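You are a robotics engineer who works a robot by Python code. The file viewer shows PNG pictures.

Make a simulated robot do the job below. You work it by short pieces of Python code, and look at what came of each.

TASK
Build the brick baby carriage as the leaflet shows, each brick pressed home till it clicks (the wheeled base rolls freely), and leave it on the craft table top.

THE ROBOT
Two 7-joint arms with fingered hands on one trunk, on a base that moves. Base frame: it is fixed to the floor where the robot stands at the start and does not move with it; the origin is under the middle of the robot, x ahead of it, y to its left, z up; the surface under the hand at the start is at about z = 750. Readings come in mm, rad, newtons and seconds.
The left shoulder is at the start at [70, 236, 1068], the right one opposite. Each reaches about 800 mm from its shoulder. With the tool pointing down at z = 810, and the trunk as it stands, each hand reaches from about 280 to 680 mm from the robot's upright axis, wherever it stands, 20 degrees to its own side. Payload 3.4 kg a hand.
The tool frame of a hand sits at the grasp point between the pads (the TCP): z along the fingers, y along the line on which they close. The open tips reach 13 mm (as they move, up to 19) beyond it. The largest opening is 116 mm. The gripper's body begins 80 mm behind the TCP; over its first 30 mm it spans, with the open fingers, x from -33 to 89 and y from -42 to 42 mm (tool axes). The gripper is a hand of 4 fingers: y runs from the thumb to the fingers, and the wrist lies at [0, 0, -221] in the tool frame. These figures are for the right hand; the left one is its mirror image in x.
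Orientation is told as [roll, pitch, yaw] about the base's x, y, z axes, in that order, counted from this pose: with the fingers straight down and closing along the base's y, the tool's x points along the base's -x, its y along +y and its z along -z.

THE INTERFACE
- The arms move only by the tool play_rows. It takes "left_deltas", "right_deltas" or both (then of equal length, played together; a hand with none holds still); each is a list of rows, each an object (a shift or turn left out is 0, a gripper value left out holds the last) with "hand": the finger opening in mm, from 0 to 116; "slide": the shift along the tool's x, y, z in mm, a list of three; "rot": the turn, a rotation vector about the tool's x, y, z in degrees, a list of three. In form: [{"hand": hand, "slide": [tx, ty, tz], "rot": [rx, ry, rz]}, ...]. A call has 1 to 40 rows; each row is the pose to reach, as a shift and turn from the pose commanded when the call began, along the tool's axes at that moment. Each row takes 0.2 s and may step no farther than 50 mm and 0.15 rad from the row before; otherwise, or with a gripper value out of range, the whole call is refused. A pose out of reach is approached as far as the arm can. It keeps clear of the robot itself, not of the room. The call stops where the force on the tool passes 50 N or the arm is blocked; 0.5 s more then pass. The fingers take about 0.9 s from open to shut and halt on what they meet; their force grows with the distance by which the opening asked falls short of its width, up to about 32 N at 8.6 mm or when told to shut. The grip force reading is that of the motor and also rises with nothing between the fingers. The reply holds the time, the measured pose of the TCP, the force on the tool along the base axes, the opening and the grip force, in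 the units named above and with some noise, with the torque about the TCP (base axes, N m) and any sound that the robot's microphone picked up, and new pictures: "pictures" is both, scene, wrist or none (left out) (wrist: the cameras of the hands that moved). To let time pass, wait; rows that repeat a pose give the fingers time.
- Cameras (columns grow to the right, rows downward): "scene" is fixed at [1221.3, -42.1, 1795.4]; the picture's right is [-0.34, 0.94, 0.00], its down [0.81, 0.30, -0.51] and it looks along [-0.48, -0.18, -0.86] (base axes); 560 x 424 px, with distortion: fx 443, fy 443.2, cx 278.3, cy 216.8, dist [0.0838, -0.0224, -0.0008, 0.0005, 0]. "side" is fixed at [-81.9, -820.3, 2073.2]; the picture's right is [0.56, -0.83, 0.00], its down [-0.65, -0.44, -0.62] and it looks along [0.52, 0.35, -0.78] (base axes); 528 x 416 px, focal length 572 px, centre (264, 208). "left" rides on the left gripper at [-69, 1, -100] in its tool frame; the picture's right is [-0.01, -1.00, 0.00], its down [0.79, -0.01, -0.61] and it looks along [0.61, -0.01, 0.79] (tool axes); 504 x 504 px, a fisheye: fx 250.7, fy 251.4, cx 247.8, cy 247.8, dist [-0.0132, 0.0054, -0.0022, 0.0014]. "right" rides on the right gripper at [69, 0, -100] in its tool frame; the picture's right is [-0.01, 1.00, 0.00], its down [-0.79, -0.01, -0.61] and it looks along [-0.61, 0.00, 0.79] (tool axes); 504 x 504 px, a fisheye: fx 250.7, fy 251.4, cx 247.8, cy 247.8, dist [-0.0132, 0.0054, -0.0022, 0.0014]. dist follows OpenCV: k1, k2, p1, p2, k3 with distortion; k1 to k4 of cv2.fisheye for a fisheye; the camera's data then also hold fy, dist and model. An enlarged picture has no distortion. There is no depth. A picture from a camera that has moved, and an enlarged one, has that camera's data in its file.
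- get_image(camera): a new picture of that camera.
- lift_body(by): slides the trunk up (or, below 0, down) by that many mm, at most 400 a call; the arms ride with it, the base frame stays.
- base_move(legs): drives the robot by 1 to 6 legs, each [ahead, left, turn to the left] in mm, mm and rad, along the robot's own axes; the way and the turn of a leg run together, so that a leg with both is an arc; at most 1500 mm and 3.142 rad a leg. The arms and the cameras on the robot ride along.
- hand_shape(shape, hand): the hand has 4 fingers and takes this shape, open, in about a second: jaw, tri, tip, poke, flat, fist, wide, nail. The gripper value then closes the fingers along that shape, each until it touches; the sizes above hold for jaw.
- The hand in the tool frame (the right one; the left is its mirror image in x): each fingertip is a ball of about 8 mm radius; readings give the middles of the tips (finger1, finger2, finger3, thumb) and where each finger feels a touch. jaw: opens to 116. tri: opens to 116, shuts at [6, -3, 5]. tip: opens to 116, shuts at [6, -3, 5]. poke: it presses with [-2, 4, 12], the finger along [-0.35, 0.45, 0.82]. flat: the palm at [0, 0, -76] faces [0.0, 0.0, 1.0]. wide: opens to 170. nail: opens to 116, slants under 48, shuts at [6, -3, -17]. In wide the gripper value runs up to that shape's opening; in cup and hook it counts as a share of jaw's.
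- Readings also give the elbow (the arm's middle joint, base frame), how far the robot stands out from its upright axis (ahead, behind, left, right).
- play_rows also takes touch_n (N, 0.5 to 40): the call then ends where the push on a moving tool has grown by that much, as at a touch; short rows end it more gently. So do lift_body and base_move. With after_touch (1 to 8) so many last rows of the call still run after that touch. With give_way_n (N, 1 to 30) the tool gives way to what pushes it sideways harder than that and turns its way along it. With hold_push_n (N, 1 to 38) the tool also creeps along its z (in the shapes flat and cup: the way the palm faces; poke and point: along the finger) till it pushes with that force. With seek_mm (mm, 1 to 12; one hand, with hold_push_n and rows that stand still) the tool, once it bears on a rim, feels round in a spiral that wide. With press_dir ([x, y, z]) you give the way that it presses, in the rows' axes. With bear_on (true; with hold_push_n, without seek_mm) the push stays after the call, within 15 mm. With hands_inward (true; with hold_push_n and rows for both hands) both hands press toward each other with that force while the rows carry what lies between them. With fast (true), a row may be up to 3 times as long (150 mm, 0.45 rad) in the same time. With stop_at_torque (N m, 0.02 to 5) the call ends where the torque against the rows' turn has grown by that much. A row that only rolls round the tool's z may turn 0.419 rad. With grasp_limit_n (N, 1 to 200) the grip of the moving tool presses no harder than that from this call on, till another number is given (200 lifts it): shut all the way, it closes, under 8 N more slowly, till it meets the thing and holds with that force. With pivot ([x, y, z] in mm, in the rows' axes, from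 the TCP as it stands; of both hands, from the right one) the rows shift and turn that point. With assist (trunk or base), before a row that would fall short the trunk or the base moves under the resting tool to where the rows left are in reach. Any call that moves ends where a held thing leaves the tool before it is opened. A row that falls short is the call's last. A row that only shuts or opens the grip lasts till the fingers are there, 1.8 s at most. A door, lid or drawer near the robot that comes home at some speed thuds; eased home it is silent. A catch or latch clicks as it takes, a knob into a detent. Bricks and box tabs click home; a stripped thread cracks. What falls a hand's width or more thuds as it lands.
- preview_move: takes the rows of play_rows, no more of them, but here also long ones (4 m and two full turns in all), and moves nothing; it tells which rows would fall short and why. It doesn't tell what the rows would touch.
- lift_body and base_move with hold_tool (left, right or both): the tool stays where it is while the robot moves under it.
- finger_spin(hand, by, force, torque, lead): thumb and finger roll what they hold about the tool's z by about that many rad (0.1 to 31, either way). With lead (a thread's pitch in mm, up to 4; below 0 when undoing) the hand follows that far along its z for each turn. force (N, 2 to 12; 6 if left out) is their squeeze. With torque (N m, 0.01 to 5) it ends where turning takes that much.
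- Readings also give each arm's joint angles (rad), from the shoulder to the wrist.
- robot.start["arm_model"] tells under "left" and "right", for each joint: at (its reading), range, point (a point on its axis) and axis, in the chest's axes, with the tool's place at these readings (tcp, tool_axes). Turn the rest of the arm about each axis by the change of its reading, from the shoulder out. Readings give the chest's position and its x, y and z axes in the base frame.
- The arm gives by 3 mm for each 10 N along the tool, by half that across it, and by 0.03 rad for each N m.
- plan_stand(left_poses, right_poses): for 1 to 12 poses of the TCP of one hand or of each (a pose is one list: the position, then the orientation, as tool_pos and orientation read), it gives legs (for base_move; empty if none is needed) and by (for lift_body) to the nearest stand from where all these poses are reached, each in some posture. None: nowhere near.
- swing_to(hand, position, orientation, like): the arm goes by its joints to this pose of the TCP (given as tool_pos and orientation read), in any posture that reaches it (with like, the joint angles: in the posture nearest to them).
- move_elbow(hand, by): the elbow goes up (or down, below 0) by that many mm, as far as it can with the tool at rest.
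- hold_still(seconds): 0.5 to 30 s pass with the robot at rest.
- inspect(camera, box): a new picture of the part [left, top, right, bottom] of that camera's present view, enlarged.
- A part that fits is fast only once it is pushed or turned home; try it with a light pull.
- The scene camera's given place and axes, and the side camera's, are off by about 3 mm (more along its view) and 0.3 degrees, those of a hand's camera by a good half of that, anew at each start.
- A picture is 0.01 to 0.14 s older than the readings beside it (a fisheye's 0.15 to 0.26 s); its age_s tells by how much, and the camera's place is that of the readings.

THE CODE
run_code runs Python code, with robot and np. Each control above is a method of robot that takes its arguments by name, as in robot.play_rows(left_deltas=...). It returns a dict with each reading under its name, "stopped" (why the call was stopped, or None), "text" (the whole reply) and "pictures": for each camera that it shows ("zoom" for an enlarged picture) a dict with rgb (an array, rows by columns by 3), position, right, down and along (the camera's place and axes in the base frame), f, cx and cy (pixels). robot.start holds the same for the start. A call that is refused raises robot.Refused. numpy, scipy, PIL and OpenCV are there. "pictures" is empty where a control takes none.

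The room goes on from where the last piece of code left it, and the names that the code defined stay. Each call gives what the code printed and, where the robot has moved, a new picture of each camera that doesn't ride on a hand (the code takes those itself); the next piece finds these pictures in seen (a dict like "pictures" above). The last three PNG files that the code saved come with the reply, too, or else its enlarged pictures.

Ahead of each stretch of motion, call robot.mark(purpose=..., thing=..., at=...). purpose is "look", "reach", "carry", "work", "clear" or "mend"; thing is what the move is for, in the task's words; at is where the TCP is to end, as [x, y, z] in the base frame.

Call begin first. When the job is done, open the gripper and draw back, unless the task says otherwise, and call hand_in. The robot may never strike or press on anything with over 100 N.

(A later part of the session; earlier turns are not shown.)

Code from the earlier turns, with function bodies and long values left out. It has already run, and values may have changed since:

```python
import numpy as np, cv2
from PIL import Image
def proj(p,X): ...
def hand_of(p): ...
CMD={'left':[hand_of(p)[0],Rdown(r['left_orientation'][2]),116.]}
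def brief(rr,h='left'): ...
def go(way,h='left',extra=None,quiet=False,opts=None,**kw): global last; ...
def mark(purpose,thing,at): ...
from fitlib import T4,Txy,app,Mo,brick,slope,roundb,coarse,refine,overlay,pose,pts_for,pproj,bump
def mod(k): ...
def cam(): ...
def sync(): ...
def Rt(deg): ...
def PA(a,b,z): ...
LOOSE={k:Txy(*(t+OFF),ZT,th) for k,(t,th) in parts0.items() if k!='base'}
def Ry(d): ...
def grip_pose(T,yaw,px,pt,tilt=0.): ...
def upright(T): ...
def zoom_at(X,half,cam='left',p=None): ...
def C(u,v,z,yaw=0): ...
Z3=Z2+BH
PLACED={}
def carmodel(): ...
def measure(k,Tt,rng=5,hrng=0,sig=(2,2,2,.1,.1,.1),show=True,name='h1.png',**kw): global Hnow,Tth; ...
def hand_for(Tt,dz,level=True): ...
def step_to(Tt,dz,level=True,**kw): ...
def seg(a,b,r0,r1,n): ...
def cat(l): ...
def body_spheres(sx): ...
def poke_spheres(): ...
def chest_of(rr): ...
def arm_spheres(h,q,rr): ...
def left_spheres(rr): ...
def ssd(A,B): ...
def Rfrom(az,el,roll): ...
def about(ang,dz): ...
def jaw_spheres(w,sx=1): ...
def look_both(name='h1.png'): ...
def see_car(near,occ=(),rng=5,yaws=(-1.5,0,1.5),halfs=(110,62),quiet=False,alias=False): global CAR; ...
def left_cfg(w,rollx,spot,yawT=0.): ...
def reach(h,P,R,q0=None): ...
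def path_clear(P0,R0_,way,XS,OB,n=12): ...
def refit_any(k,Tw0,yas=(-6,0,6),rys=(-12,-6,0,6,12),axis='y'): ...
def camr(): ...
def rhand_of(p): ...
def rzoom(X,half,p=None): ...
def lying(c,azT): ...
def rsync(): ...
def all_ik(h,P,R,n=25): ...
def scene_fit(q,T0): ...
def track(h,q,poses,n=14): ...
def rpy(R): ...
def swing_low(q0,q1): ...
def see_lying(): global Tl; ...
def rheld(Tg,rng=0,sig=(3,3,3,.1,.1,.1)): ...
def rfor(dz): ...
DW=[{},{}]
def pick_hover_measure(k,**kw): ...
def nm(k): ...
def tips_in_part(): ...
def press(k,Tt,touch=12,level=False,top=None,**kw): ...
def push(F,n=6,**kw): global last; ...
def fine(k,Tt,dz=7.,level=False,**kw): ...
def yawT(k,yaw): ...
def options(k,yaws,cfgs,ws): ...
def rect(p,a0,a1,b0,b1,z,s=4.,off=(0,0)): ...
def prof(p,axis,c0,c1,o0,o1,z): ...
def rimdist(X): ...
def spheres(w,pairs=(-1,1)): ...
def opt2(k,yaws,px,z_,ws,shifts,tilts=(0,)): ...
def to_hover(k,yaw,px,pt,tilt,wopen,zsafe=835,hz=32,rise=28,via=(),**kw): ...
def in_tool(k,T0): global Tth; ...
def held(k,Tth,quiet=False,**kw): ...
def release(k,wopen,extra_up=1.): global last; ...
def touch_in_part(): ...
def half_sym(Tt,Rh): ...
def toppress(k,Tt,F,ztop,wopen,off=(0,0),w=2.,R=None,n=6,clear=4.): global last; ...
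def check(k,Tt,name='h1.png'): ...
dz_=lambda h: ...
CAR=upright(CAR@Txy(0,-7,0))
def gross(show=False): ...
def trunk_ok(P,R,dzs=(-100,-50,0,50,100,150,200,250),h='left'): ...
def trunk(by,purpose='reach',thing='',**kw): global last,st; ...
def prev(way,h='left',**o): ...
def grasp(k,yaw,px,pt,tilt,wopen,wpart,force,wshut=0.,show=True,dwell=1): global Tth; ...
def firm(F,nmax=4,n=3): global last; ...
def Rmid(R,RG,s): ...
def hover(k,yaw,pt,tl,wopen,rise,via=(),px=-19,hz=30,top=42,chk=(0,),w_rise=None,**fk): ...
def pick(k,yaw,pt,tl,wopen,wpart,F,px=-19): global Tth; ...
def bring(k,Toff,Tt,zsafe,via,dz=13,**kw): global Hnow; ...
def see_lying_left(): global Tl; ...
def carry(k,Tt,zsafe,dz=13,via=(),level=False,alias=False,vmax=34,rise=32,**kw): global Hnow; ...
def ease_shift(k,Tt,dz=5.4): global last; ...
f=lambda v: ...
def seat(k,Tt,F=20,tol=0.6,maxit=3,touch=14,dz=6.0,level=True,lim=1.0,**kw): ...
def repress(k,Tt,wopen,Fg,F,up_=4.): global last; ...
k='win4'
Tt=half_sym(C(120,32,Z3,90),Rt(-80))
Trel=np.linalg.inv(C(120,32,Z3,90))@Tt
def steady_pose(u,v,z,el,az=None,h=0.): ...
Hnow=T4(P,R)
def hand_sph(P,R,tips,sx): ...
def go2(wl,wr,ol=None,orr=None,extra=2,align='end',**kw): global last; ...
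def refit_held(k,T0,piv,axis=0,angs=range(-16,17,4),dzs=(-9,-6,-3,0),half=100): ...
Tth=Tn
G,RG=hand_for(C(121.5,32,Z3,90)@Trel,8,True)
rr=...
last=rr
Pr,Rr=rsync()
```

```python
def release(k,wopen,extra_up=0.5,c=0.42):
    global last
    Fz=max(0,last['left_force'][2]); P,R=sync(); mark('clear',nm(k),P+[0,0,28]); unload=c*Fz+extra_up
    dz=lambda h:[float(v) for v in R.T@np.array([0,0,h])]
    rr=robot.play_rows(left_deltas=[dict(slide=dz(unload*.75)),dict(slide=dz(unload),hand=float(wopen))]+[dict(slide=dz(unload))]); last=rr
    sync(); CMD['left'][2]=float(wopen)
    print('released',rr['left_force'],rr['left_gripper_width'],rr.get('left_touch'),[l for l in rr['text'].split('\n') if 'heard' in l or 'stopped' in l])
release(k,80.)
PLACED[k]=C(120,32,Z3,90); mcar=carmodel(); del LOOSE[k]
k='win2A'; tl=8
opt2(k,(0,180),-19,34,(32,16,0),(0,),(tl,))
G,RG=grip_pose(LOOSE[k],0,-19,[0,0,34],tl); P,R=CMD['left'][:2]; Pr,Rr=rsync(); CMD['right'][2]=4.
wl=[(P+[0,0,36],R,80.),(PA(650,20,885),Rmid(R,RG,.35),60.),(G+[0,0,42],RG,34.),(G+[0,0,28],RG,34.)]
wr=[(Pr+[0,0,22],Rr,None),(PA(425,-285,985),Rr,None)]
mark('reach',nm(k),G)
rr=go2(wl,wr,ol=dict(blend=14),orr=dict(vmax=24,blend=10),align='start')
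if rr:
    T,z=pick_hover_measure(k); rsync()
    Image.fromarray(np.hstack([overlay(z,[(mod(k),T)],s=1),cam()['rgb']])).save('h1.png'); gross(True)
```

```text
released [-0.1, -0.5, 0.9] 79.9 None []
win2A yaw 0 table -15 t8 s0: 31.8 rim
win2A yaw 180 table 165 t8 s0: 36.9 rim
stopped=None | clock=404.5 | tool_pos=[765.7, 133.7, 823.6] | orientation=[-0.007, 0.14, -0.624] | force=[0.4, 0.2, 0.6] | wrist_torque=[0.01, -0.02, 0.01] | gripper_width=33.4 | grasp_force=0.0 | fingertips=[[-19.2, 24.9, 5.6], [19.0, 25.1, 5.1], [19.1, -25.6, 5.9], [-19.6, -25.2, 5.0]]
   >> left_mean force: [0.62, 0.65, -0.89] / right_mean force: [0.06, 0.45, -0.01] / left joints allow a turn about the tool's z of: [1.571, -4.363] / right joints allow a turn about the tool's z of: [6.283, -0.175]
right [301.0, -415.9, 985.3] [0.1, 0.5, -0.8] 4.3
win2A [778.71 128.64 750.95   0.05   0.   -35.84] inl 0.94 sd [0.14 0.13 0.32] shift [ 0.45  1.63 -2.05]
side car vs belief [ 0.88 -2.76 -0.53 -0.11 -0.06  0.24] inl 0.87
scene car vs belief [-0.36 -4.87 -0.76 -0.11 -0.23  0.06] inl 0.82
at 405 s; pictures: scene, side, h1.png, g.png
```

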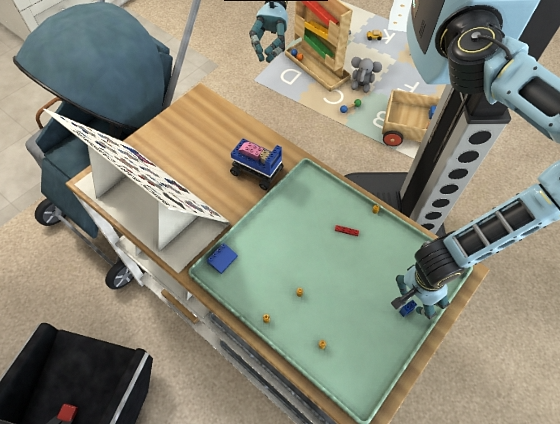

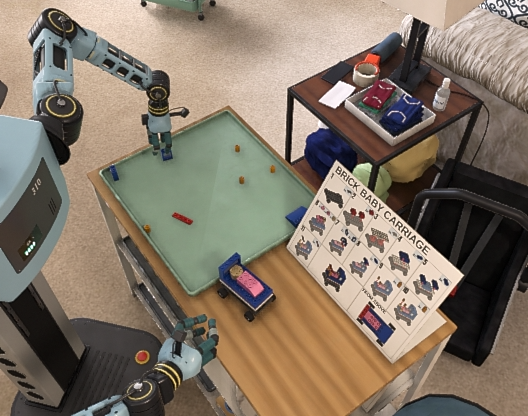

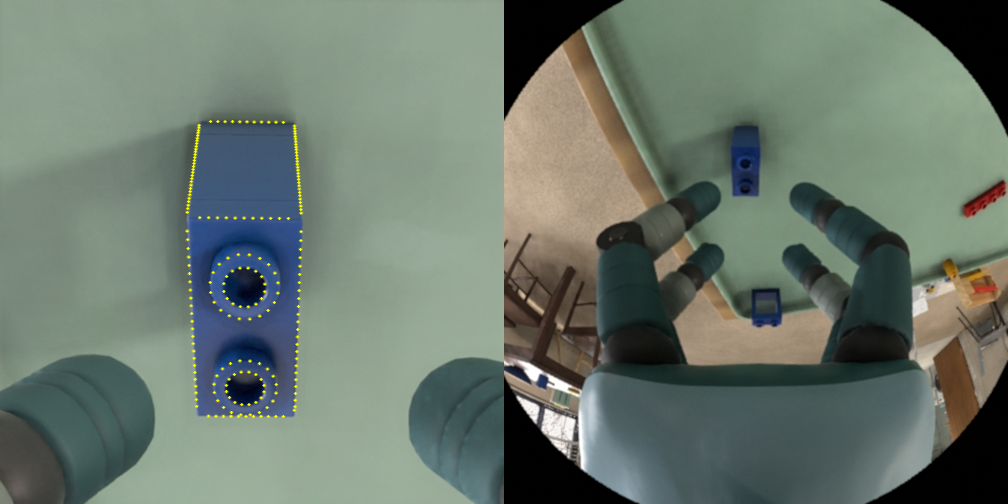

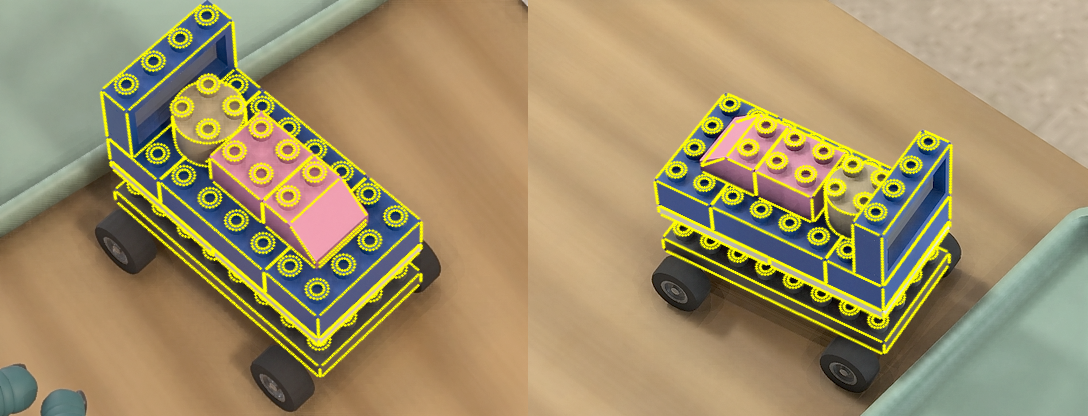

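```python
def pick_fine(k,yaw,pt,tl,wopen,wpart,F,px=-19,tol=(1.3,1.3,0.7),dzc=0.):
    """down with open fingers, check against the part, correct only if needed, shut"""
    global Tth,last
    G,RG=grip_pose(LOOSE[k],yaw,px,pt,tl); mark('reach',nm(k),G); P=CMD['left'][0]
    go([(G+[0,0,min(16,(P[2]-G[2])*.6)],RG,wopen),(G,RG,wopen)],extra=DW,opts=dict(vmax=14,blend=6),quiet=True)
    Tth,Tw,z=held(k,np.linalg.inv(T4(G,RG))@LOOSE[k],rng=3,sig=(3,3,3,.01,.01,.1)); LOOSE[k]=upright(Tw); P,R=sync()
    G,RG=grip_pose(LOOSE[k],yaw,px,pt,tl); d=LOOSE[k][:3,:3].T@(G-P); print('off',d)
    rows=[dict(hand=wpart+3.),dict(hand=0.)]
    if (np.abs(d)>tol).any():
        s=[float(v) for v in R.T@(G-P)]; rows=[dict(slide=s)]+[dict(r_,slide=s) for r_ in rows]
    last=robot.play_rows(left_deltas=rows,grasp_limit_n=F); CMD['left'][2]=0.
    firm(F,n=3,nmax=5); 
    Tth,Tw,z=held(k,Tth,rng=2); tc=touch_in_part(); print(pose(Tth),tips_in_part().round(1).tolist(),tc); sync()
    Image.fromarray(overlay(z,[(mod(k),Tw)],s=1)).save('h0.png')
    pair=(0,3) if px<0 else (1,2)
    return last['left_grasp_force']>0.7*F and len(tc)==4 and all(tc[i] for i in pair)
for zz in (5,6.4,32,33,34): print(zz,proj(z,app(T,[[15.8,0,zz]])))
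ok=pick_fine(k,0,[0,0,34.0],tl,32.,16.,11); print(ok)
```

```text
5 [[246.66 132.42]]
6.4 [[246.57 135.46]]
32 [[244.66 199.21]]
33 [[244.57 202.07]]
34 [[244.49 204.95]]
held change in part axes [-0.46 -1.89  1.94 -0.12 -0.04  0.01] inl 0.96
off [-0.31 -1.77  2.  ]
grip 11.0 11.4 [[-19.8, 12.3, 4.3], [18.5, 4.8, 4.1], [18.9, -7.3, 4.4], [-19.8, -12.9, 3.2]] 408.7
held change in part axes [ 0.37 -0.11 -0.58 -0.33  0.15  0.57] inl 0.96
[-23.45  -2.    37.33 179.47   7.89 179.42] [[1.1, 14.0, 33.3], [-36.9, 6.9, 38.7], [-37.5, -5.2, 38.4], [1.0, -11.2, 34.2]] [[0.3, 9.2, 33.6], None, None, [-0.2, -7.6, 34.2]]
True
at 409 s; pictures: scene, side, h0.png
```

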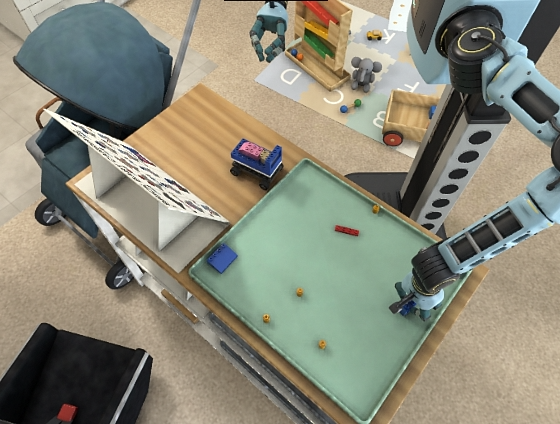

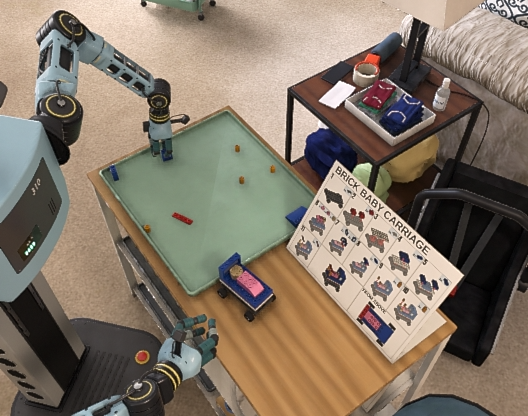

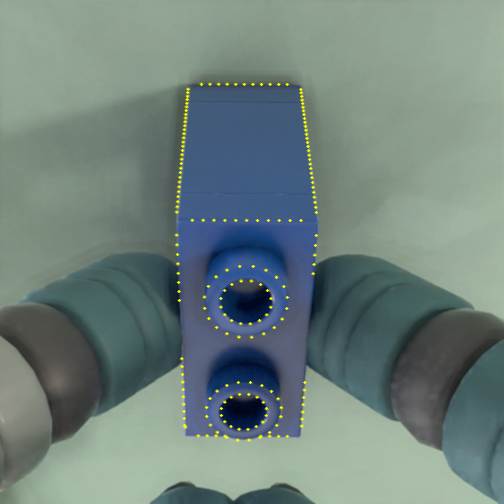

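```python
Tt=half_sym(C(96,56,Z3),Rt(100)); Trel=np.linalg.inv(C(96,56,Z3))@Tt
E=bring(k,C(89,62,Z3)@Trel,Tt,886,[(PA(650,110,850),.55),(PA(590,-40,922),.85)],vmax=30,rise=24)
```

```text
stopped=None | clock=414.4 | tool_pos=[485.0, -356.6, 879.2] | orientation=[-0.001, 0.139, 1.395] | force=[0.1, -0.2, -0.5] | wrist_torque=[0.01, -0.02, 0.0] | gripper_width=10.6 | grasp_force=10.7 | fingertips=[[-19.8, 12.3, 4.3], [18.5, 4.8, 4.1], [18.9, -7.3, 4.4], [-19.8, -12.9, 3.2]]
   >> left_mean force: [-0.07, -0.1, -0.4] / left_touch: [[-18.6, 6.9, 4.0], -, -, [-18.8, -8.8, 3.6]] / right_mean force: [0.02, -0.03, 0.06] / left joints allow a turn about the tool's z of: [5.061, -0.873]
   rows 25 cam-hand [ 484.59 -359.04  877.24] off cmd [ 4.25 -6.41 -0.31] rot(deg) [-0.02  0.06  0.36] q [1.381, 0.703, -1.672, 1.749, -1.834, 1.257, 2.129] chest z 1208.8
held change in part axes [ 0.08 -0.73 -0.07 -0.81  0.36  0.03] inl 0.94
car [ 514.4  -367.54  747.61   -0.54   -0.16   80.3 ] moved [-1.56 -3.25 -0.24] inl [0.83] n 1711 sd [0.11 0.06 0.09]
ERR part vs place (x,y,z,rx,ry,rz) [-3.34 -2.86 12.72 -0.66  0.7   0.15]
vs place [-10.34   3.14  12.72  -0.66   0.7    0.15]
at 414 s; pictures: scene, side, h1.png
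```

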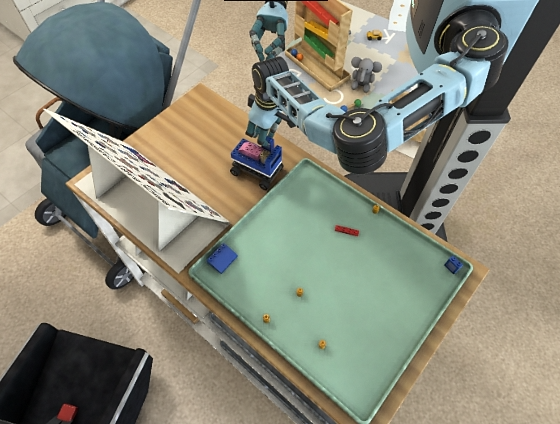

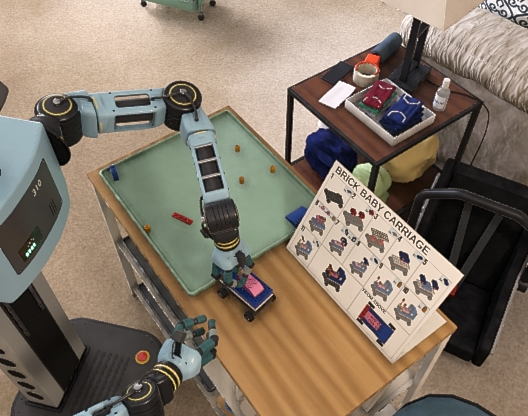

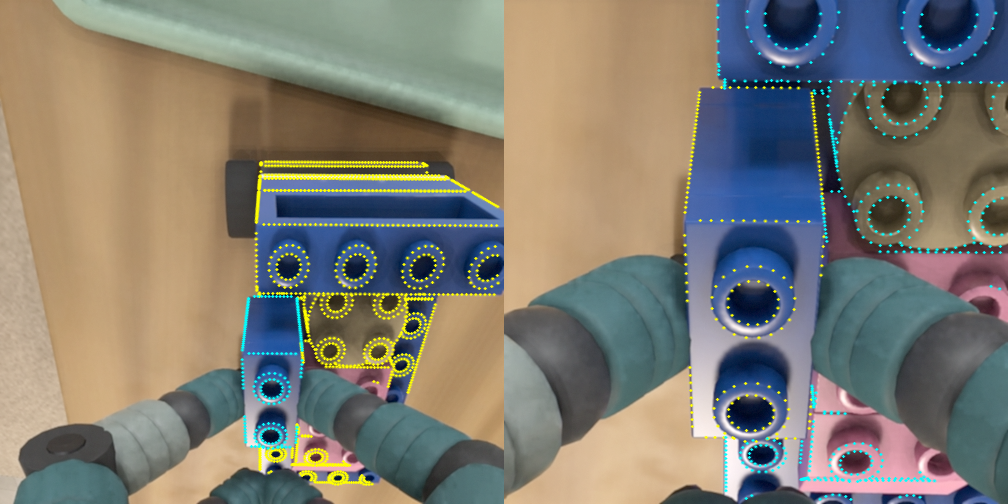

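```python
HSIG=(2,2,2,.1,.1,.1); HOCC=False
def measure(k,Tt,rng=5,hrng=0,sig=None,show=True,name='h1.png',**kw):
    """held part against its place; returns its pose in the target's axes"""
    global Tth,Hnow
    Tth,Tw,zh=held(k,Tth,rng=hrng,sig=sig or HSIG,occ=[(mcar,CAR)] if HOCC else ()); Hnow=T4(*hand_of(zh))
    vs=see_car(app(CAR@Tt,[[0,0,6]]),occ=[(mod(k),Tw)],rng=rng,**kw)
    E=np.linalg.inv(CAR@Tt)@Tw; print('ERR part vs place (x,y,z,rx,ry,rz)',pose(E))
    if show or name!='h1.png': Image.fromarray(np.hstack([overlay(vs[0],[(mcar,CAR),(mod(k),Tw)],s=1),overlay(zh,[(mod(k),Tw),(mcar,CAR)],s=1)])).save(name)
    else: Image.fromarray(np.hstack([overlay(vs[0],[(mcar,CAR),(mod(k),Tw)],s=1),overlay(zh,[(mod(k),Tw),(mcar,CAR)],s=1)])).save('h1.png')
    return E
HOCC=True; HSIG=(1,1,1,.02,.02,.05)
E=fine(k,Tt,dz=6.5,level=True)
```

```text
held change in part axes [-0.18  0.16 -0.16  0.31 -0.02 -0.03] inl 0.92
car [ 514.09 -366.31  747.99   -0.61   -0.21   80.23] moved [1.17 0.51 0.39] inl [0.82] n 1548 sd [0.11 0.05 0.09]
ERR part vs place (x,y,z,rx,ry,rz) [-1.11 -0.87  6.71  0.14 -0.04  0.21]
at 416 s; pictures: scene, side, h1.png
```

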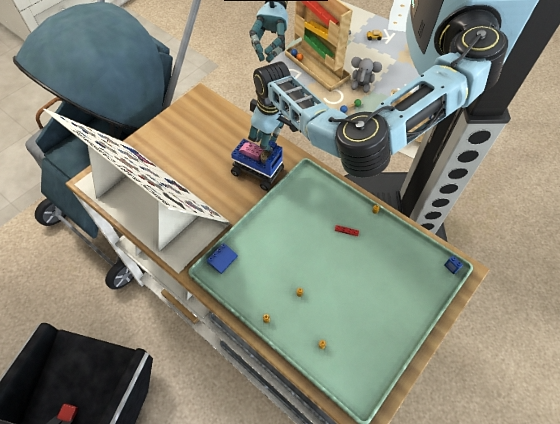

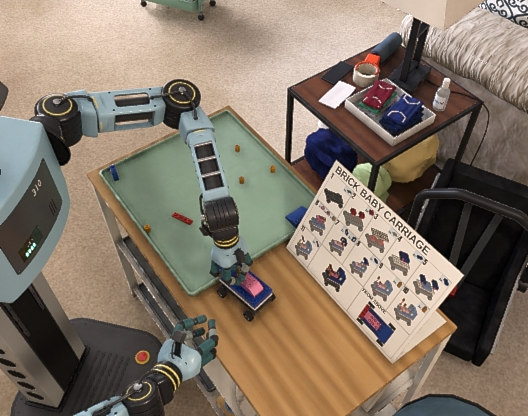

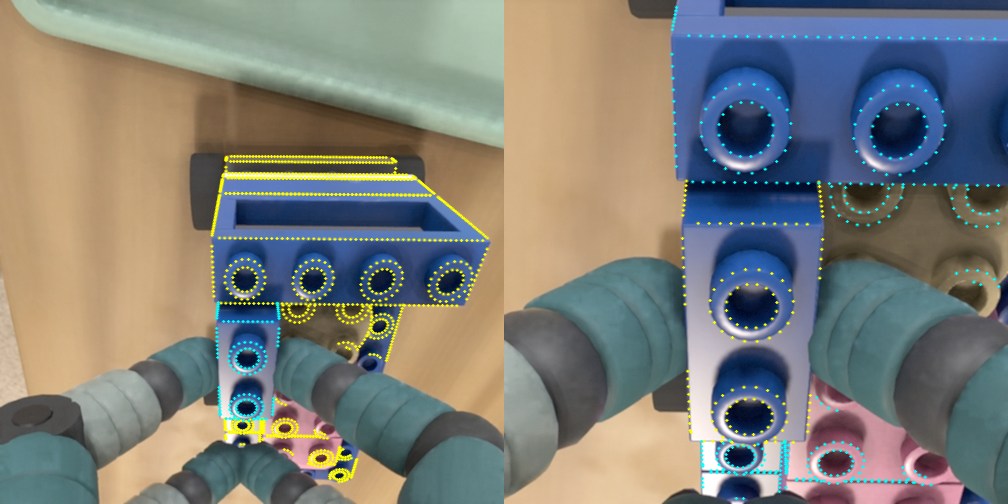

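```python
ck=seat(k,Tt,F=13,touch=11); print(touch_in_part())
```

```text
held change in part axes [-0.28 -0.16  0.09 -0.34  0.59 -0.11] inl 0.91
car [ 515.1  -365.83  747.06   -0.74   -0.14   80.3 ] moved [ 0.64 -0.91 -0.94] inl [0.81] n 1525 sd [0.11 0.05 0.09]
ERR part vs place (x,y,z,rx,ry,rz) [-0.59 -0.58  6.17 -0.18  0.44 -0.39]
held change in part axes [-0.07 -0.05 -0.21 -0.1  -0.07  0.02] inl 0.91
car [ 514.53 -366.18  748.2    -0.6    -0.27   80.42] moved [-0.43  0.49  1.14] inl [0.8] n 1596 sd [0.11 0.05 0.09]
ERR part vs place (x,y,z,rx,ry,rz) [-0.19  0.29  5.79 -0.25  0.39 -0.02]
stopped=None | clock=419.1 | tool_pos=[489.2, -344.3, 859.7] | orientation=[0.008, 0.125, 1.397] | force=[0.8, 0.2, 0.1] | wrist_torque=[0.0, 0.05, 0.0] | gripper_width=7.3 | grasp_force=10.6 | fingertips=[[-19.2, 4.3, 1.0], [18.5, 4.8, 4.1], [18.9, -4.9, 4.1], [-19.2, -9.7, 2.5]]
   >> left_touch: [[-18.8, -1.1, 0.8], -, -, [-18.9, -3.2, 1.3]] / left joints allow a turn about the tool's z of: [5.061, -0.873]
   rows 8 cam-hand [ 490.04 -347.14  859.47] off cmd [ 0.2   1.17 -0.74] rot(deg) [ 0.08 -0.04 -0.02] q [1.346, 0.728, -1.686, 1.756, -1.85, 1.234, 2.121] chest z 1208.7
held change in part axes [-1.53 -0.66  0.96  0.39 -1.38 -0.25] inl 0.28
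car [ 513.8  -365.17  746.71   -0.23    0.78   80.13] moved [ 0.86  0.9  -1.48] inl [0.5] n 1327 sd [0.16 0.08 0.13]
ERR part vs place (x,y,z,rx,ry,rz) [-2.61 -0.95 -2.86 -0.25 -2.12  0.02]
stopped=None | clock=420.6 | tool_pos=[486.9, -345.1, 853.0] | orientation=[0.006, 0.123, 1.399] | force=[-6.0, 1.1, 8.6] | wrist_torque=[0.17, -0.08, 0.13] | gripper_width=4.9 | grasp_force=11.1 | fingertips=[[-18.2, 7.1, 2.2], [19.3, 6.3, 5.2], [19.4, -5.2, 5.1], [-19.0, -6.5, 1.5]]
   >> left_mean force: [-2.98, 0.24, 6.03] / left_touch: [[-19.2, 1.0, 1.2], -, -, [-18.9, -7.0, 3.0]] / right_mean force: [-0.04, -0.25, 0.01] / left joints allow a turn about the tool's z of: [5.061, -0.873]
held change in part axes [-0.8  -0.41  0.67  0.99 -0.47 -3.12] inl 0.4
car [ 513.97 -364.89  747.28   -0.49   -0.11   80.3 ] moved [ 0.3  -0.12  0.57] inl [0.78] n 1195 sd [0.11 0.06 0.1 ]
ERR part vs place (x,y,z,rx,ry,rz) [ -3.67   2.39 -11.53   1.05  -1.65  -3.21]
tips in part [[2.5, 11.1, 34.1], [-35.0, 8.4, 37.0], [-34.5, -3.1, 37.1], [4.0, -2.5, 34.7]] no click 
[[3.9, 5.0, 35.0], None, None, [3.7, -3.0, 33.2]]
at 421 s; pictures: scene, side, h1.png
```

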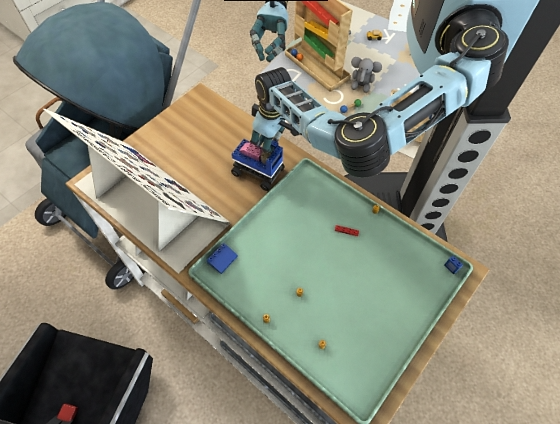

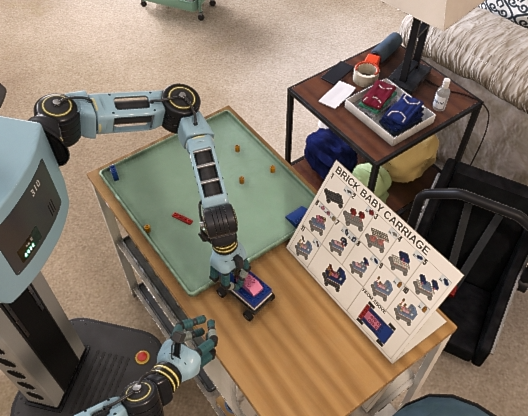

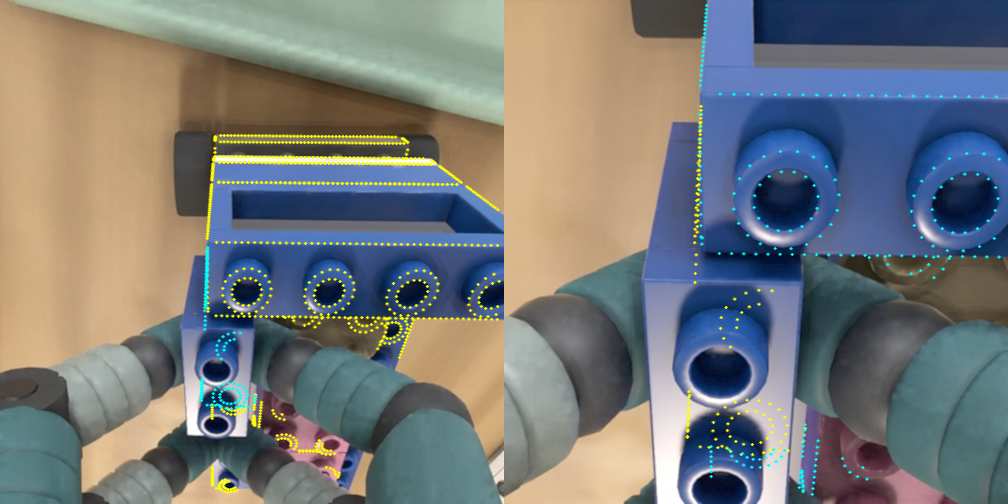

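```python
def fit_free(k,T0,half=75,ys=(0,),zs=(0,),occ=None,rng=3):
    p=cam(); z=zoom_at(app(T0,mod(k).X[::9]),half,p=p); res=[]; occ=[(mcar,CAR)] if occ is None else occ
    for y in ys:
        for dz in zs:
            try:
                T1=coarse([z],mod(k),T0@Txy(0,y,dz),rng=rng,occ=occ); T2,inf=refine([z],mod(k),T1,Tp=T1,sig6=(4,4,4,.1,.1,.1),occ=occ); res.append((inf['inl'],T2))
            except Exception as e: pass
    res.sort(key=lambda t:-t[0]); print([r[0] for r in res[:4]]); return res[0][1],z
Tw,z=fit_free(k,CAR@Tt,ys=(2,5),zs=(1,4,7))
print(pose(np.linalg.inv(CAR@Tt)@Tw))
Hnow=T4(*hand_of(z)); Tth=np.linalg.inv(Hnow)@Tw; print(tips_in_part().round(1).tolist(),touch_in_part())
zs=zoom_at(app(Tw,[[0,0,20]]),28,cam='side'); zr=rzoom(app(Tw,[[0,0,20]]),45)
Image.fromarray(overlay(z,[(mod(k),Tw)],s=1)).save('h1.png'); Image.fromarray(np.hstack([zs['rgb'][:410],zr['rgb'][:410]])).save('h2.png')
```

```text
[0.9, 0.89, 0.89, 0.88]
[-2.91  5.02  3.17 -0.93  2.67  0.15]
[[0.4, 7.4, 19.8], [-37.2, 6.8, 19.8], [-37.4, -4.6, 19.5], [1.2, -6.3, 20.0]] [[1.5, 1.2, 20.5], None, None, [1.0, -6.7, 18.5]]
at 421 s; pictures: h1.png, h2.png
```

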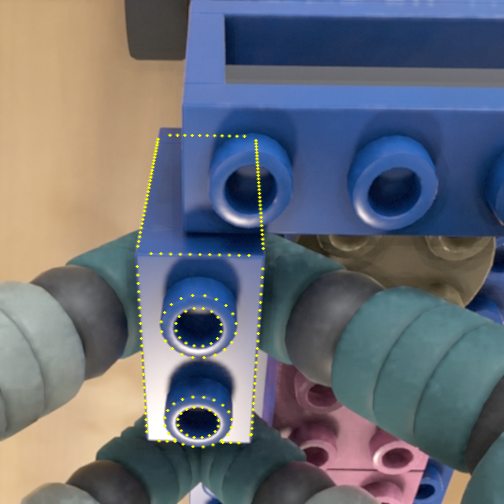

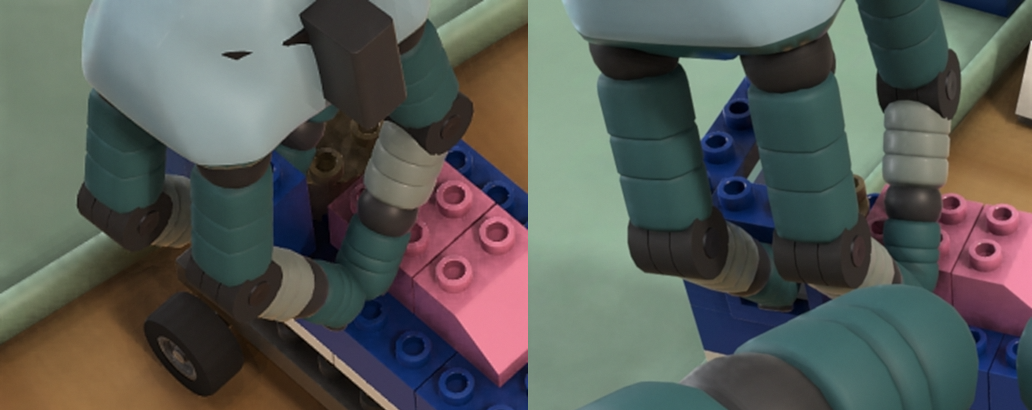

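```python
P,R=sync(); CMD['left'][0]=P-[0,0,3.5]; CMD['left'][2]=0.
mark('mend',nm(k),P+[0,0,55])
ex=CAR[:3,0]
rr=go([(P+[0,0,12]-ex*1.5,R,None),(P+[0,0,56]-ex*4,R,None)],extra=DW,opts=dict(vmax=14,blend=4))
HOCC=False; HSIG=(2,2,2,.1,.1,.1)
Tth,Tw,z=held(k,Tth,rng=4,sig=(4,4,4,.15,.15,.1)); print(pose(Tw),tips_in_part().round(1).tolist(),touch_in_part())
Image.fromarray(np.hstack([overlay(z,[(mod(k),Tw)],s=1),cam()['rgb']])).save('h1.png')
```

```text
stopped=None | clock=422.5 | tool_pos=[490.6, -350.8, 908.8] | orientation=[0.008, 0.125, 1.397] | force=[-0.4, 0.5, -0.2] | wrist_torque=[0.02, 0.0, 0.01] | gripper_width=3.1 | grasp_force=10.7 | fingertips=[[-19.3, 5.3, 1.2], [19.3, 6.3, 5.2], [19.4, -5.2, 5.1], [-18.8, -7.8, 1.8]]
   >> left_mean force: [0.19, -0.2, 0.06] / left_touch: [[-18.4, -1.1, 1.9], -, -, [-19.3, -2.7, 1.9]] / right_mean force: [-0.28, -0.56, 0.13] / left joints allow a turn about the tool's z of: [5.061, -0.873]
   rows 8 cam-hand [ 489.23 -351.61  905.99] off cmd [ 3.94 -0.14 -1.03] rot(deg) [ 0.11  0.1  -0.12] q [1.414, 0.74, -1.623, 1.791, -1.778, 1.332, 2.114] chest z 1208.2
held change in part axes [ 1.49 -1.62  0.11  1.89 -1.05 -0.17] inl 0.91
[ 494.67 -334.2   882.12    0.58    1.42   80.17] [[0.5, 7.8, 20.3], [-38.3, 9.0, 20.1], [-38.5, -2.5, 20.2], [-0.2, -5.3, 19.8]] [[-0.5, 1.4, 19.7], None, None, [0.3, -0.2, 19.6]]
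at 423 s; pictures: scene, side, h1.png
```

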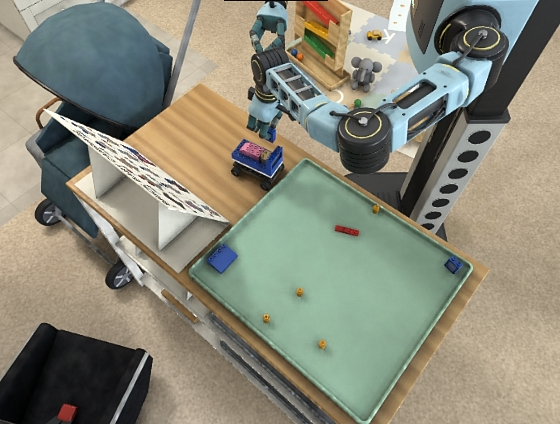

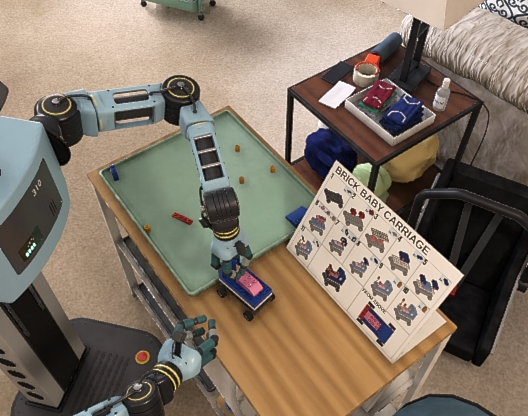

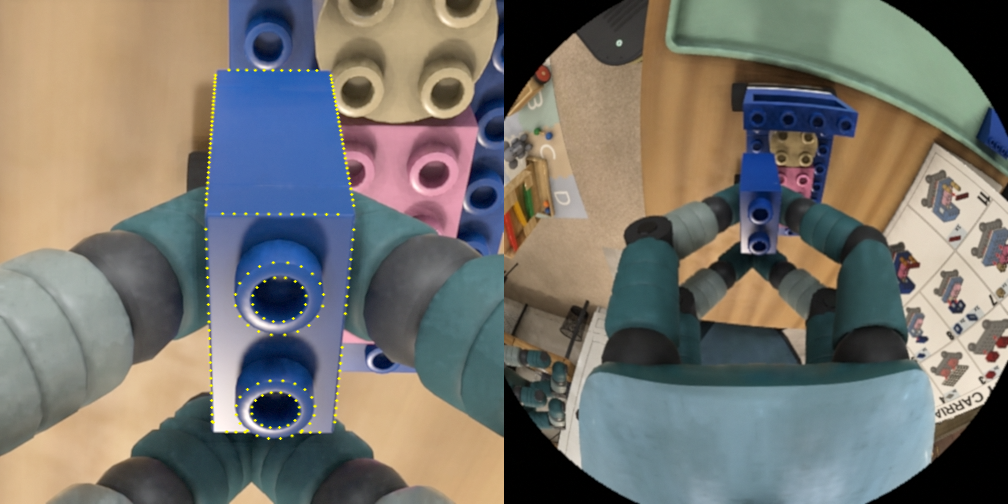

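```python
P,R=sync(); Tw=T4(P,R)@Tth
Tset=Txy(*PA(610,30,0)[:2],753.,np.radians(pose(Tw)[5])); H=Tset@np.linalg.inv(Tth); G,RG=H[:3,3],H[:3,:3]
way=[(np.r_[G[:2]+(P[:2]-G[:2])*.15,P[2]],RG,None),(G+[0,0,40],RG,None),(G+[0,0,5],RG,None)]
t=prev(way,blend=20,vmax=32); print(t)
if t.startswith('every'):
    mark('mend',nm(k),G); rr=go(way,opts=dict(blend=20,vmax=32),quiet=True)
    rr=go([(G-[0,0,6],RG,None)],opts=dict(vmax=2,ease=False,blend=0),touch_n=2.0)
    Tth,Tw,z=held(k,Tth,rng=2); print(pose(Tw),tips_in_part().round(1).tolist())
    Image.fromarray(np.hstack([overlay(z,[(mod(k),Tw)],s=1),cam()['rgb']])).save('h1.png')
```

```text
every row is in reach
stopped=stopped in row 5 (left hand): the force on the tool changed by as much as was asked; the commanded pose now lies on the row's line, as far along as the tool got | clock=426.6 | tool_pos=[578.0, -197.7, 778.8] | orientation=[0.002, 0.099, 1.397] | force=[-0.4, 0.2, 0.3] | wrist_torque=[0.03, -0.02, 0.01] | gripper_width=3.4 | grasp_force=11.0 | fingertips=[[-19.3, 5.3, 1.2], [19.3, 6.3, 5.2], [19.4, -5.2, 5.1], [-18.8, -7.8, 1.8]]
   >> left_touch: [[-19.3, -1.0, 2.3], -, -, [-19.0, -3.1, 2.4]] / left joints allow a turn about the tool's z of: [5.061, -1.047] / stopped in row 5 (left hand): the force on the tool changed by as much as was asked; the commanded pose now lies on the row's line, as far along as the tool got
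   rows 6 cam-hand [ 577.51 -201.08  776.71] off cmd [ 0.44 -0.66  6.32] rot(deg) [-0.06  0.21 -0.02] q [1.14, 1.208, -1.805, 2.03, -2.08, 0.998, 2.019] chest z 1208.2
held change in part axes [ 0.06 -0.34  0.22 -0.13 -0.39 -0.01] inl 0.92
[ 583.54 -183.16  753.5     0.07   -0.3    80.14] [[0.5, 8.1, 20.1], [-38.3, 9.3, 20.2], [-38.4, -2.2, 20.2], [-0.1, -5.0, 19.5]]
at 427 s; pictures: scene, side, h1.png
```

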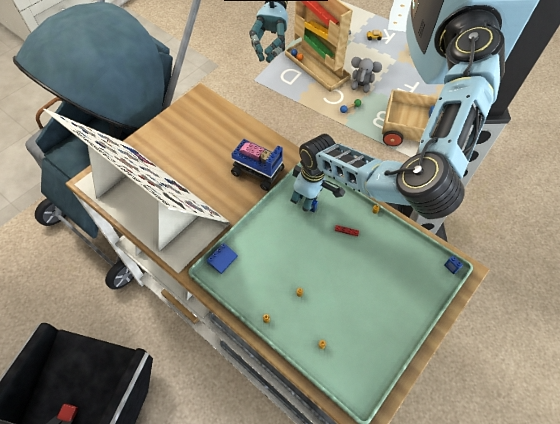

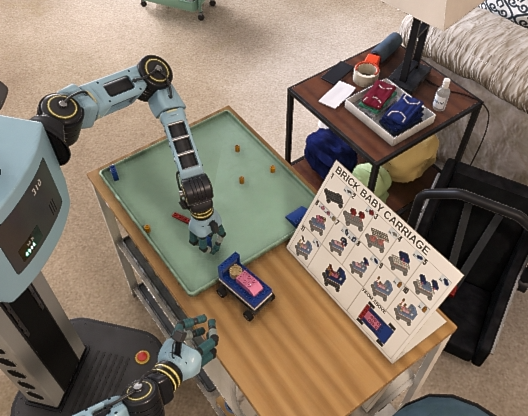

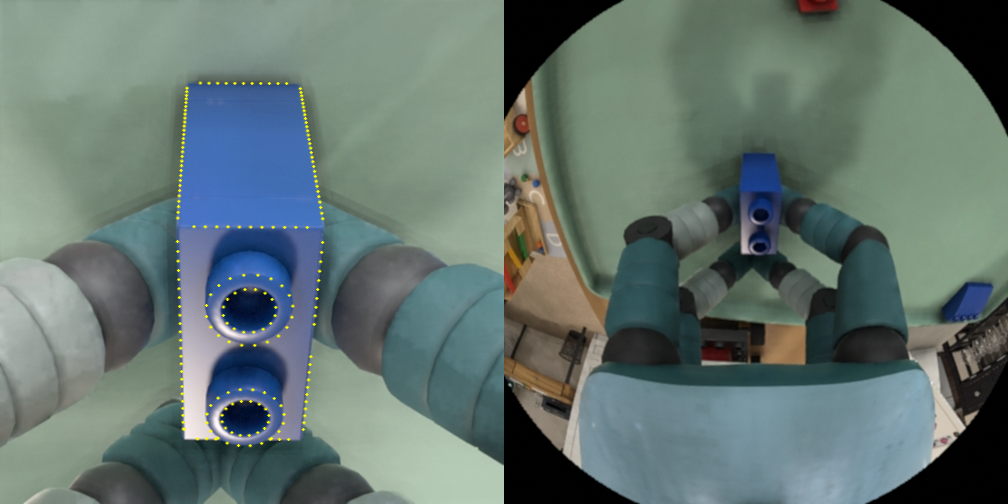

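```python
LOOSE[k]=upright(Tw); P,R=sync()
last=robot.play_rows(left_deltas=[dict(hand=10.),dict(hand=20.),dict(hand=32.)]); CMD['left'][2]=32.; print(last['left_force'],last['left_fingertips'])
tl=7
G,RG=grip_pose(LOOSE[k],0,-19,[0,0,35.8],tl)
go([(G,RG,32.)],extra=DW,opts=dict(vmax=9),quiet=True)
def close_fine(k,yaw,pt,tl,wpart,F,px=-19,tol=(1.3,1.3,0.6),rng=4):
    global Tth,last
    P,R=sync()
    Tth,Tw,z=held(k,np.linalg.inv(T4(P,R))@LOOSE[k],rng=rng,sig=(4,4,3,.01,.01,.1)); LOOSE[k]=upright(Tw)
    G,RG=grip_pose(LOOSE[k],yaw,px,pt,tl); d=LOOSE[k][:3,:3].T@(G-P); print('off',d)
    Image.fromarray(overlay(z,[(mod(k),Tw)],s=1)).save('h0.png')
    if np.abs(d).max()>5: return False
    rows=[dict(hand=wpart+3.),dict(hand=0.)]
    if (np.abs(d)>tol).any():
        s=[float(v) for v in R.T@(G-P)]; rows=[dict(slide=s)]+[dict(r_,slide=s) for r_ in rows]
    last=robot.play_rows(left_deltas=rows,grasp_limit_n=F); CMD['left'][2]=0.
    firm(F,n=3,nmax=5); 
    Tth,Tw,z=held(k,Tth,rng=2); tc=touch_in_part(); print(pose(Tth),tips_in_part().round(1).tolist(),tc); sync()
    Image.fromarray(overlay(z,[(mod(k),Tw)],s=1)).save('h0.png')
    pair=(0,3) if px<0 else (1,2)
    return last['left_grasp_force']>0.7*F and len(tc)==4 and all(tc[i] for i in pair)
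print(cam()['rgb'].shape)
P,R=sync(); T_,Tw,z=held(k,np.linalg.inv(T4(P,R))@LOOSE[k],rng=4,sig=(4,4,3,.01,.01,.1))
Image.fromarray(overlay(z,[(mod(k),Tw)],s=1)).save('h1.png')
```

```text
[0.9, -0.7, 0.0] [[-19.3, 23.9, 5.6], [19.3, 24.1, 4.9], [19.0, -24.1, 5.3], [-19.0, -24.3, 5.0]]
(504, 504, 3)
held change in part axes [ 0.88 -0.46 -0.62 -0.48 -0.18  0.09] inl 0.95
at 430 s; pictures: scene, side, h1.png
```

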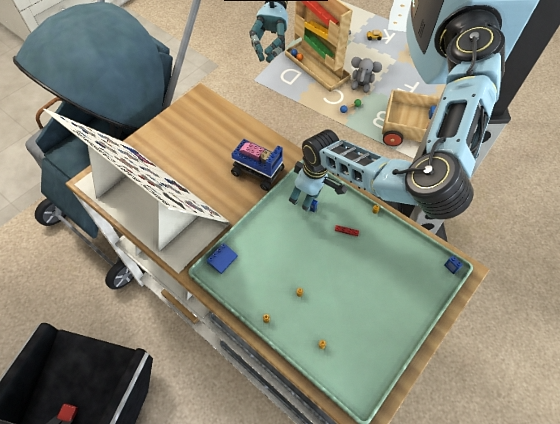

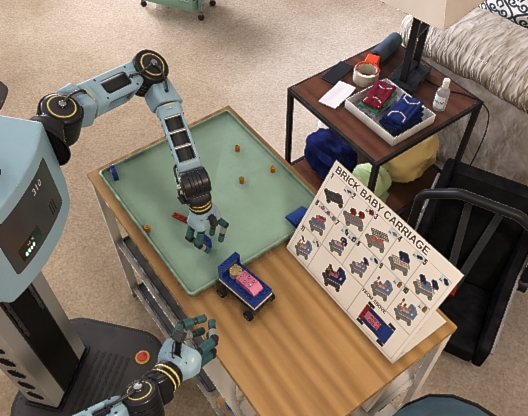

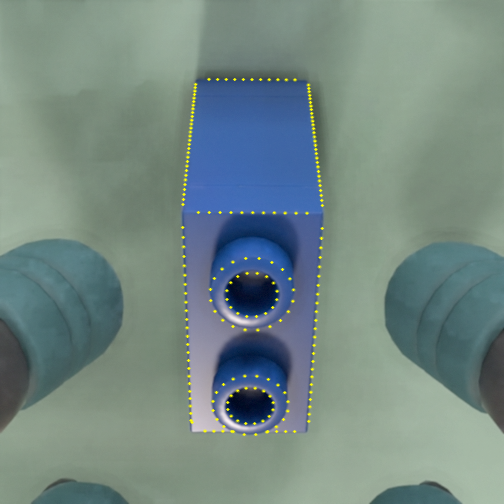

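```python
ok=close_fine(k,0,[0,0,35.7],tl,16.,10)
zt=np.mean(tips_in_part()[[0,3],2]); print(ok,zt)
if ok and 34.5<zt<37:
    Tt=half_sym(C(96,56,Z3),Rt(100)); Trel=np.linalg.inv(C(96,56,Z3))@Tt
    E=bring(k,C(90,61,Z3)@Trel,Tt,884,[(PA(590,-20,915),.7)],vmax=28,rise=40)
```

```text
held change in part axes [ 0.88 -0.45 -0.64 -0.47 -0.2   0.09] inl 0.92
off [-1.77 -0.84  0.4 ]
grip 9.7 8.7 [[-18.9, 13.1, 2.5], [19.0, 6.6, 4.0], [18.9, -5.1, 4.1], [-18.8, -11.8, 4.0]] 432.2
held change in part axes [ 2.47  1.08  0.1   0.58  0.42 -0.23] inl 0.91
[ -23.91    0.45   39.9  -179.74    6.67  179.94] [[-0.6, 12.8, 37.7], [-38.4, 6.4, 40.6], [-38.4, -5.3, 40.6], [-0.9, -12.1, 36.3]] [[-0.4, 8.4, 37.2], None, None, [-0.2, -7.5, 35.8]]
True 36.98595297653932
stopped=None | clock=435.3 | tool_pos=[486.3, -351.9, 880.7] | orientation=[-0.011, 0.112, 1.402] | force=[-0.2, 0.5, -0.3] | wrist_torque=[0.0, 0.0, 0.0] | gripper_width=7.8 | grasp_force=10.0 | fingertips=[[-18.9, 14.5, 4.1], [19.0, 6.6, 4.0], [18.9, -5.1, 4.1], [-18.8, -11.8, 4.0]]
   >> left_mean force: [-0.29, -0.43, -0.66] / left_touch: [[-19.0, 9.7, 3.7], -, -, [-19.2, -7.5, 3.9]] / right_mean force: [-0.01, 0.04, 0.07] / left joints allow a turn about the tool's z of: [5.061, -0.873]
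   rows 15 cam-hand [ 485.91 -354.5   880.41] off cmd [ 0.3  -1.19  1.16] rot(deg) [0.01 0.2  0.23] q [1.326, 0.705, -1.602, 1.751, -1.864, 1.326, 2.129] chest z 1212.1
held change in part axes [-0.29  0.05 -0.19 -0.17  0.21  0.25] inl 0.87
car [ 513.67 -365.22  744.7    -0.5     0.02   80.24] moved [-0.39  0.26 -2.58] inl [0.82] n 1892 sd [0.11 0.06 0.09]
ERR part vs place (x,y,z,rx,ry,rz) [-1.29 -0.47 16.61  0.04  0.1   0.53]
vs place [-7.29  4.53 16.61  0.04  0.1   0.53]
at 435 s; pictures: scene, side, h0.png, h1.png
```

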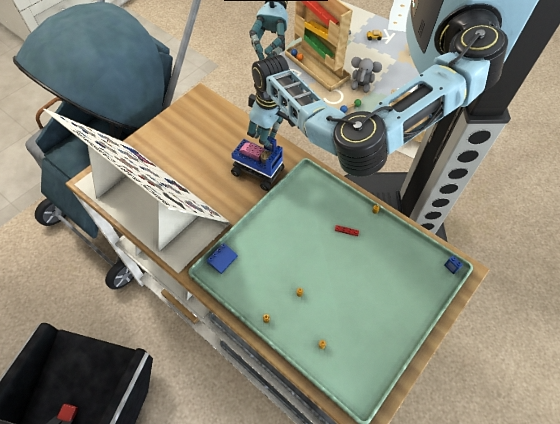

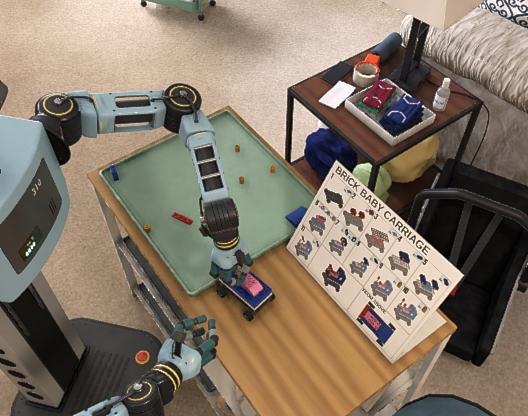

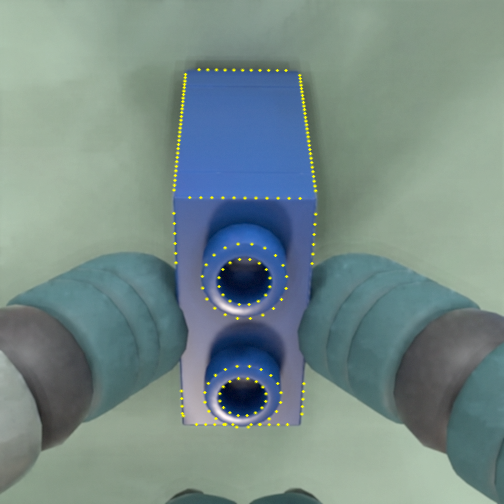

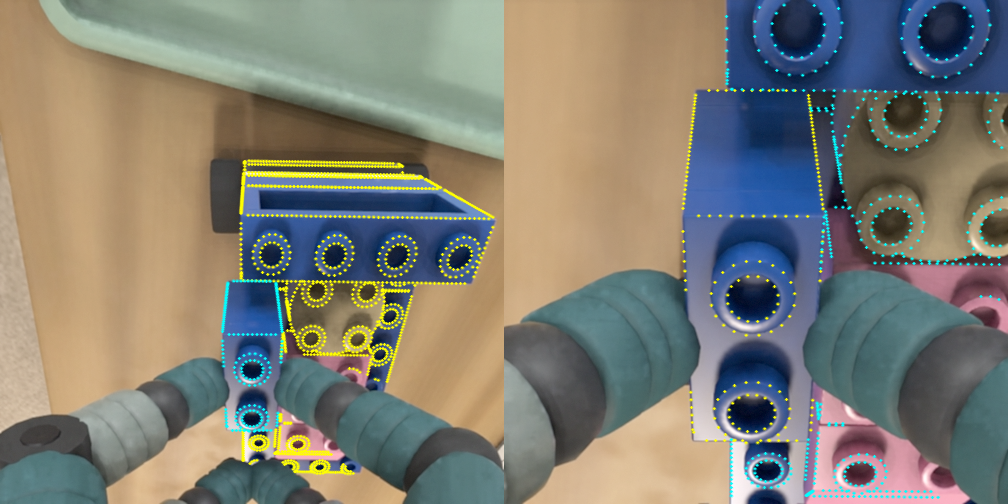

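```python
HOCC=True; HSIG=(1,1,1,.015,.015,.05)
def line_up(k,Tt,dz=6.,tol=0.6,maxit=3):
    E=np.linalg.inv(CAR@Tt)@Hnow@Tth
    for i in range(maxit):
        if np.hypot(*E[:2,3])<(tol if i<2 else 1.0) and E[2,3]<8.5: break
        E=fine(k,Tt,dz=dz,level=True)
    return E
def sink(k,Tt,to,touch,**kw):
    CMD['left'][0]=Hnow[:3,3].copy(); CMD['left'][1]=Hnow[:3,:3].copy(); E=np.linalg.inv(CAR@Tt)@Hnow@Tth
    G1,RG=hand_for(Tt,min(5.2,E[2,3]-.5),False); G2,_=hand_for(Tt,to,False); mark('work',nm(k),hand_for(Tt,0,False)[0])
    rr=go([(G1,RG,None),(G2,RG,None)],opts=dict(vmax=1.5,amax=.02,blend=0,ease=False),touch_n=touch,extra=[{}],**kw)
    E=measure(k,Tt,rng=2.5,yaws=(0,),hrng=2); print('tips',tips_in_part().round(1).tolist(),'CLICK' if 'click' in rr['text'] else 'no click'); return 'click' in rr['text'],E
E=line_up(k,Tt)
if np.hypot(*E[:2,3])<1.0: ck,E=sink(k,Tt,-1.0,6)
```

```text
held change in part axes [-0.1  -0.09  0.06 -0.35  0.05 -0.3 ] inl 0.92
car [ 515.16 -363.01  747.79   -0.55   -0.29   80.32] moved [ 2.44 -1.12  3.08] inl [0.8] n 1558 sd [0.11 0.05 0.09]
ERR part vs place (x,y,z,rx,ry,rz) [-0.72  0.39  2.61 -0.27  0.39 -0.24]
held change in part axes [ 0.02 -0.06  0.24  0.    0.49  0.14] inl 0.94
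car [ 515.52 -362.93  747.7    -0.53   -0.45   80.16] moved [ 0.13 -0.34 -0.09] inl [0.82] n 1626 sd [0.11 0.05 0.09]
ERR part vs place (x,y,z,rx,ry,rz) [-0.23 -0.42  4.75 -0.12  0.51 -0.07]
stopped=None | clock=438.6 | tool_pos=[492.5, -344.8, 869.9] | orientation=[-0.008, 0.103, 1.395] | force=[0.0, -0.8, 4.5] | wrist_torque=[0.05, -0.02, -0.03] | gripper_width=7.8 | grasp_force=11.0 | fingertips=[[-18.9, 14.5, 4.1], [19.0, 6.6, 4.0], [18.9, -5.1, 4.1], [-18.8, -11.8, 4.0]]
   >> left_touch: [[-19.3, 9.0, 3.4], -, -, [-18.9, -7.2, 4.4]] / left joints allow a turn about the tool's z of: [5.061, -0.873]
   rows 5 cam-hand [ 491.26 -347.32  869.  ] off cmd [-2.01 -0.59  3.41] rot(deg) [-0.04  0.03 -0.11] q [1.333, 0.721, -1.642, 1.752, -1.854, 1.295, 2.112] chest z 1209.2
held change in part axes [-0.22  0.09 -0.   -0.05 -0.28 -0.16] inl 0.83
car [ 514.19 -363.18  748.12   -0.6    -0.24   80.13] moved [-0.47  1.27  0.43] inl [0.81] n 1630 sd [0.11 0.05 0.09]
ERR part vs place (x,y,z,rx,ry,rz) [-0.97  0.57  2.13 -0.07  0.06 -0.24]
tips [[-0.5, 13.9, 36.1], [-38.2, 5.9, 40.2], [-38.1, -5.8, 40.1], [-0.6, -12.4, 36.1]] no click
at 439 s; pictures: scene, side, h1.png
```

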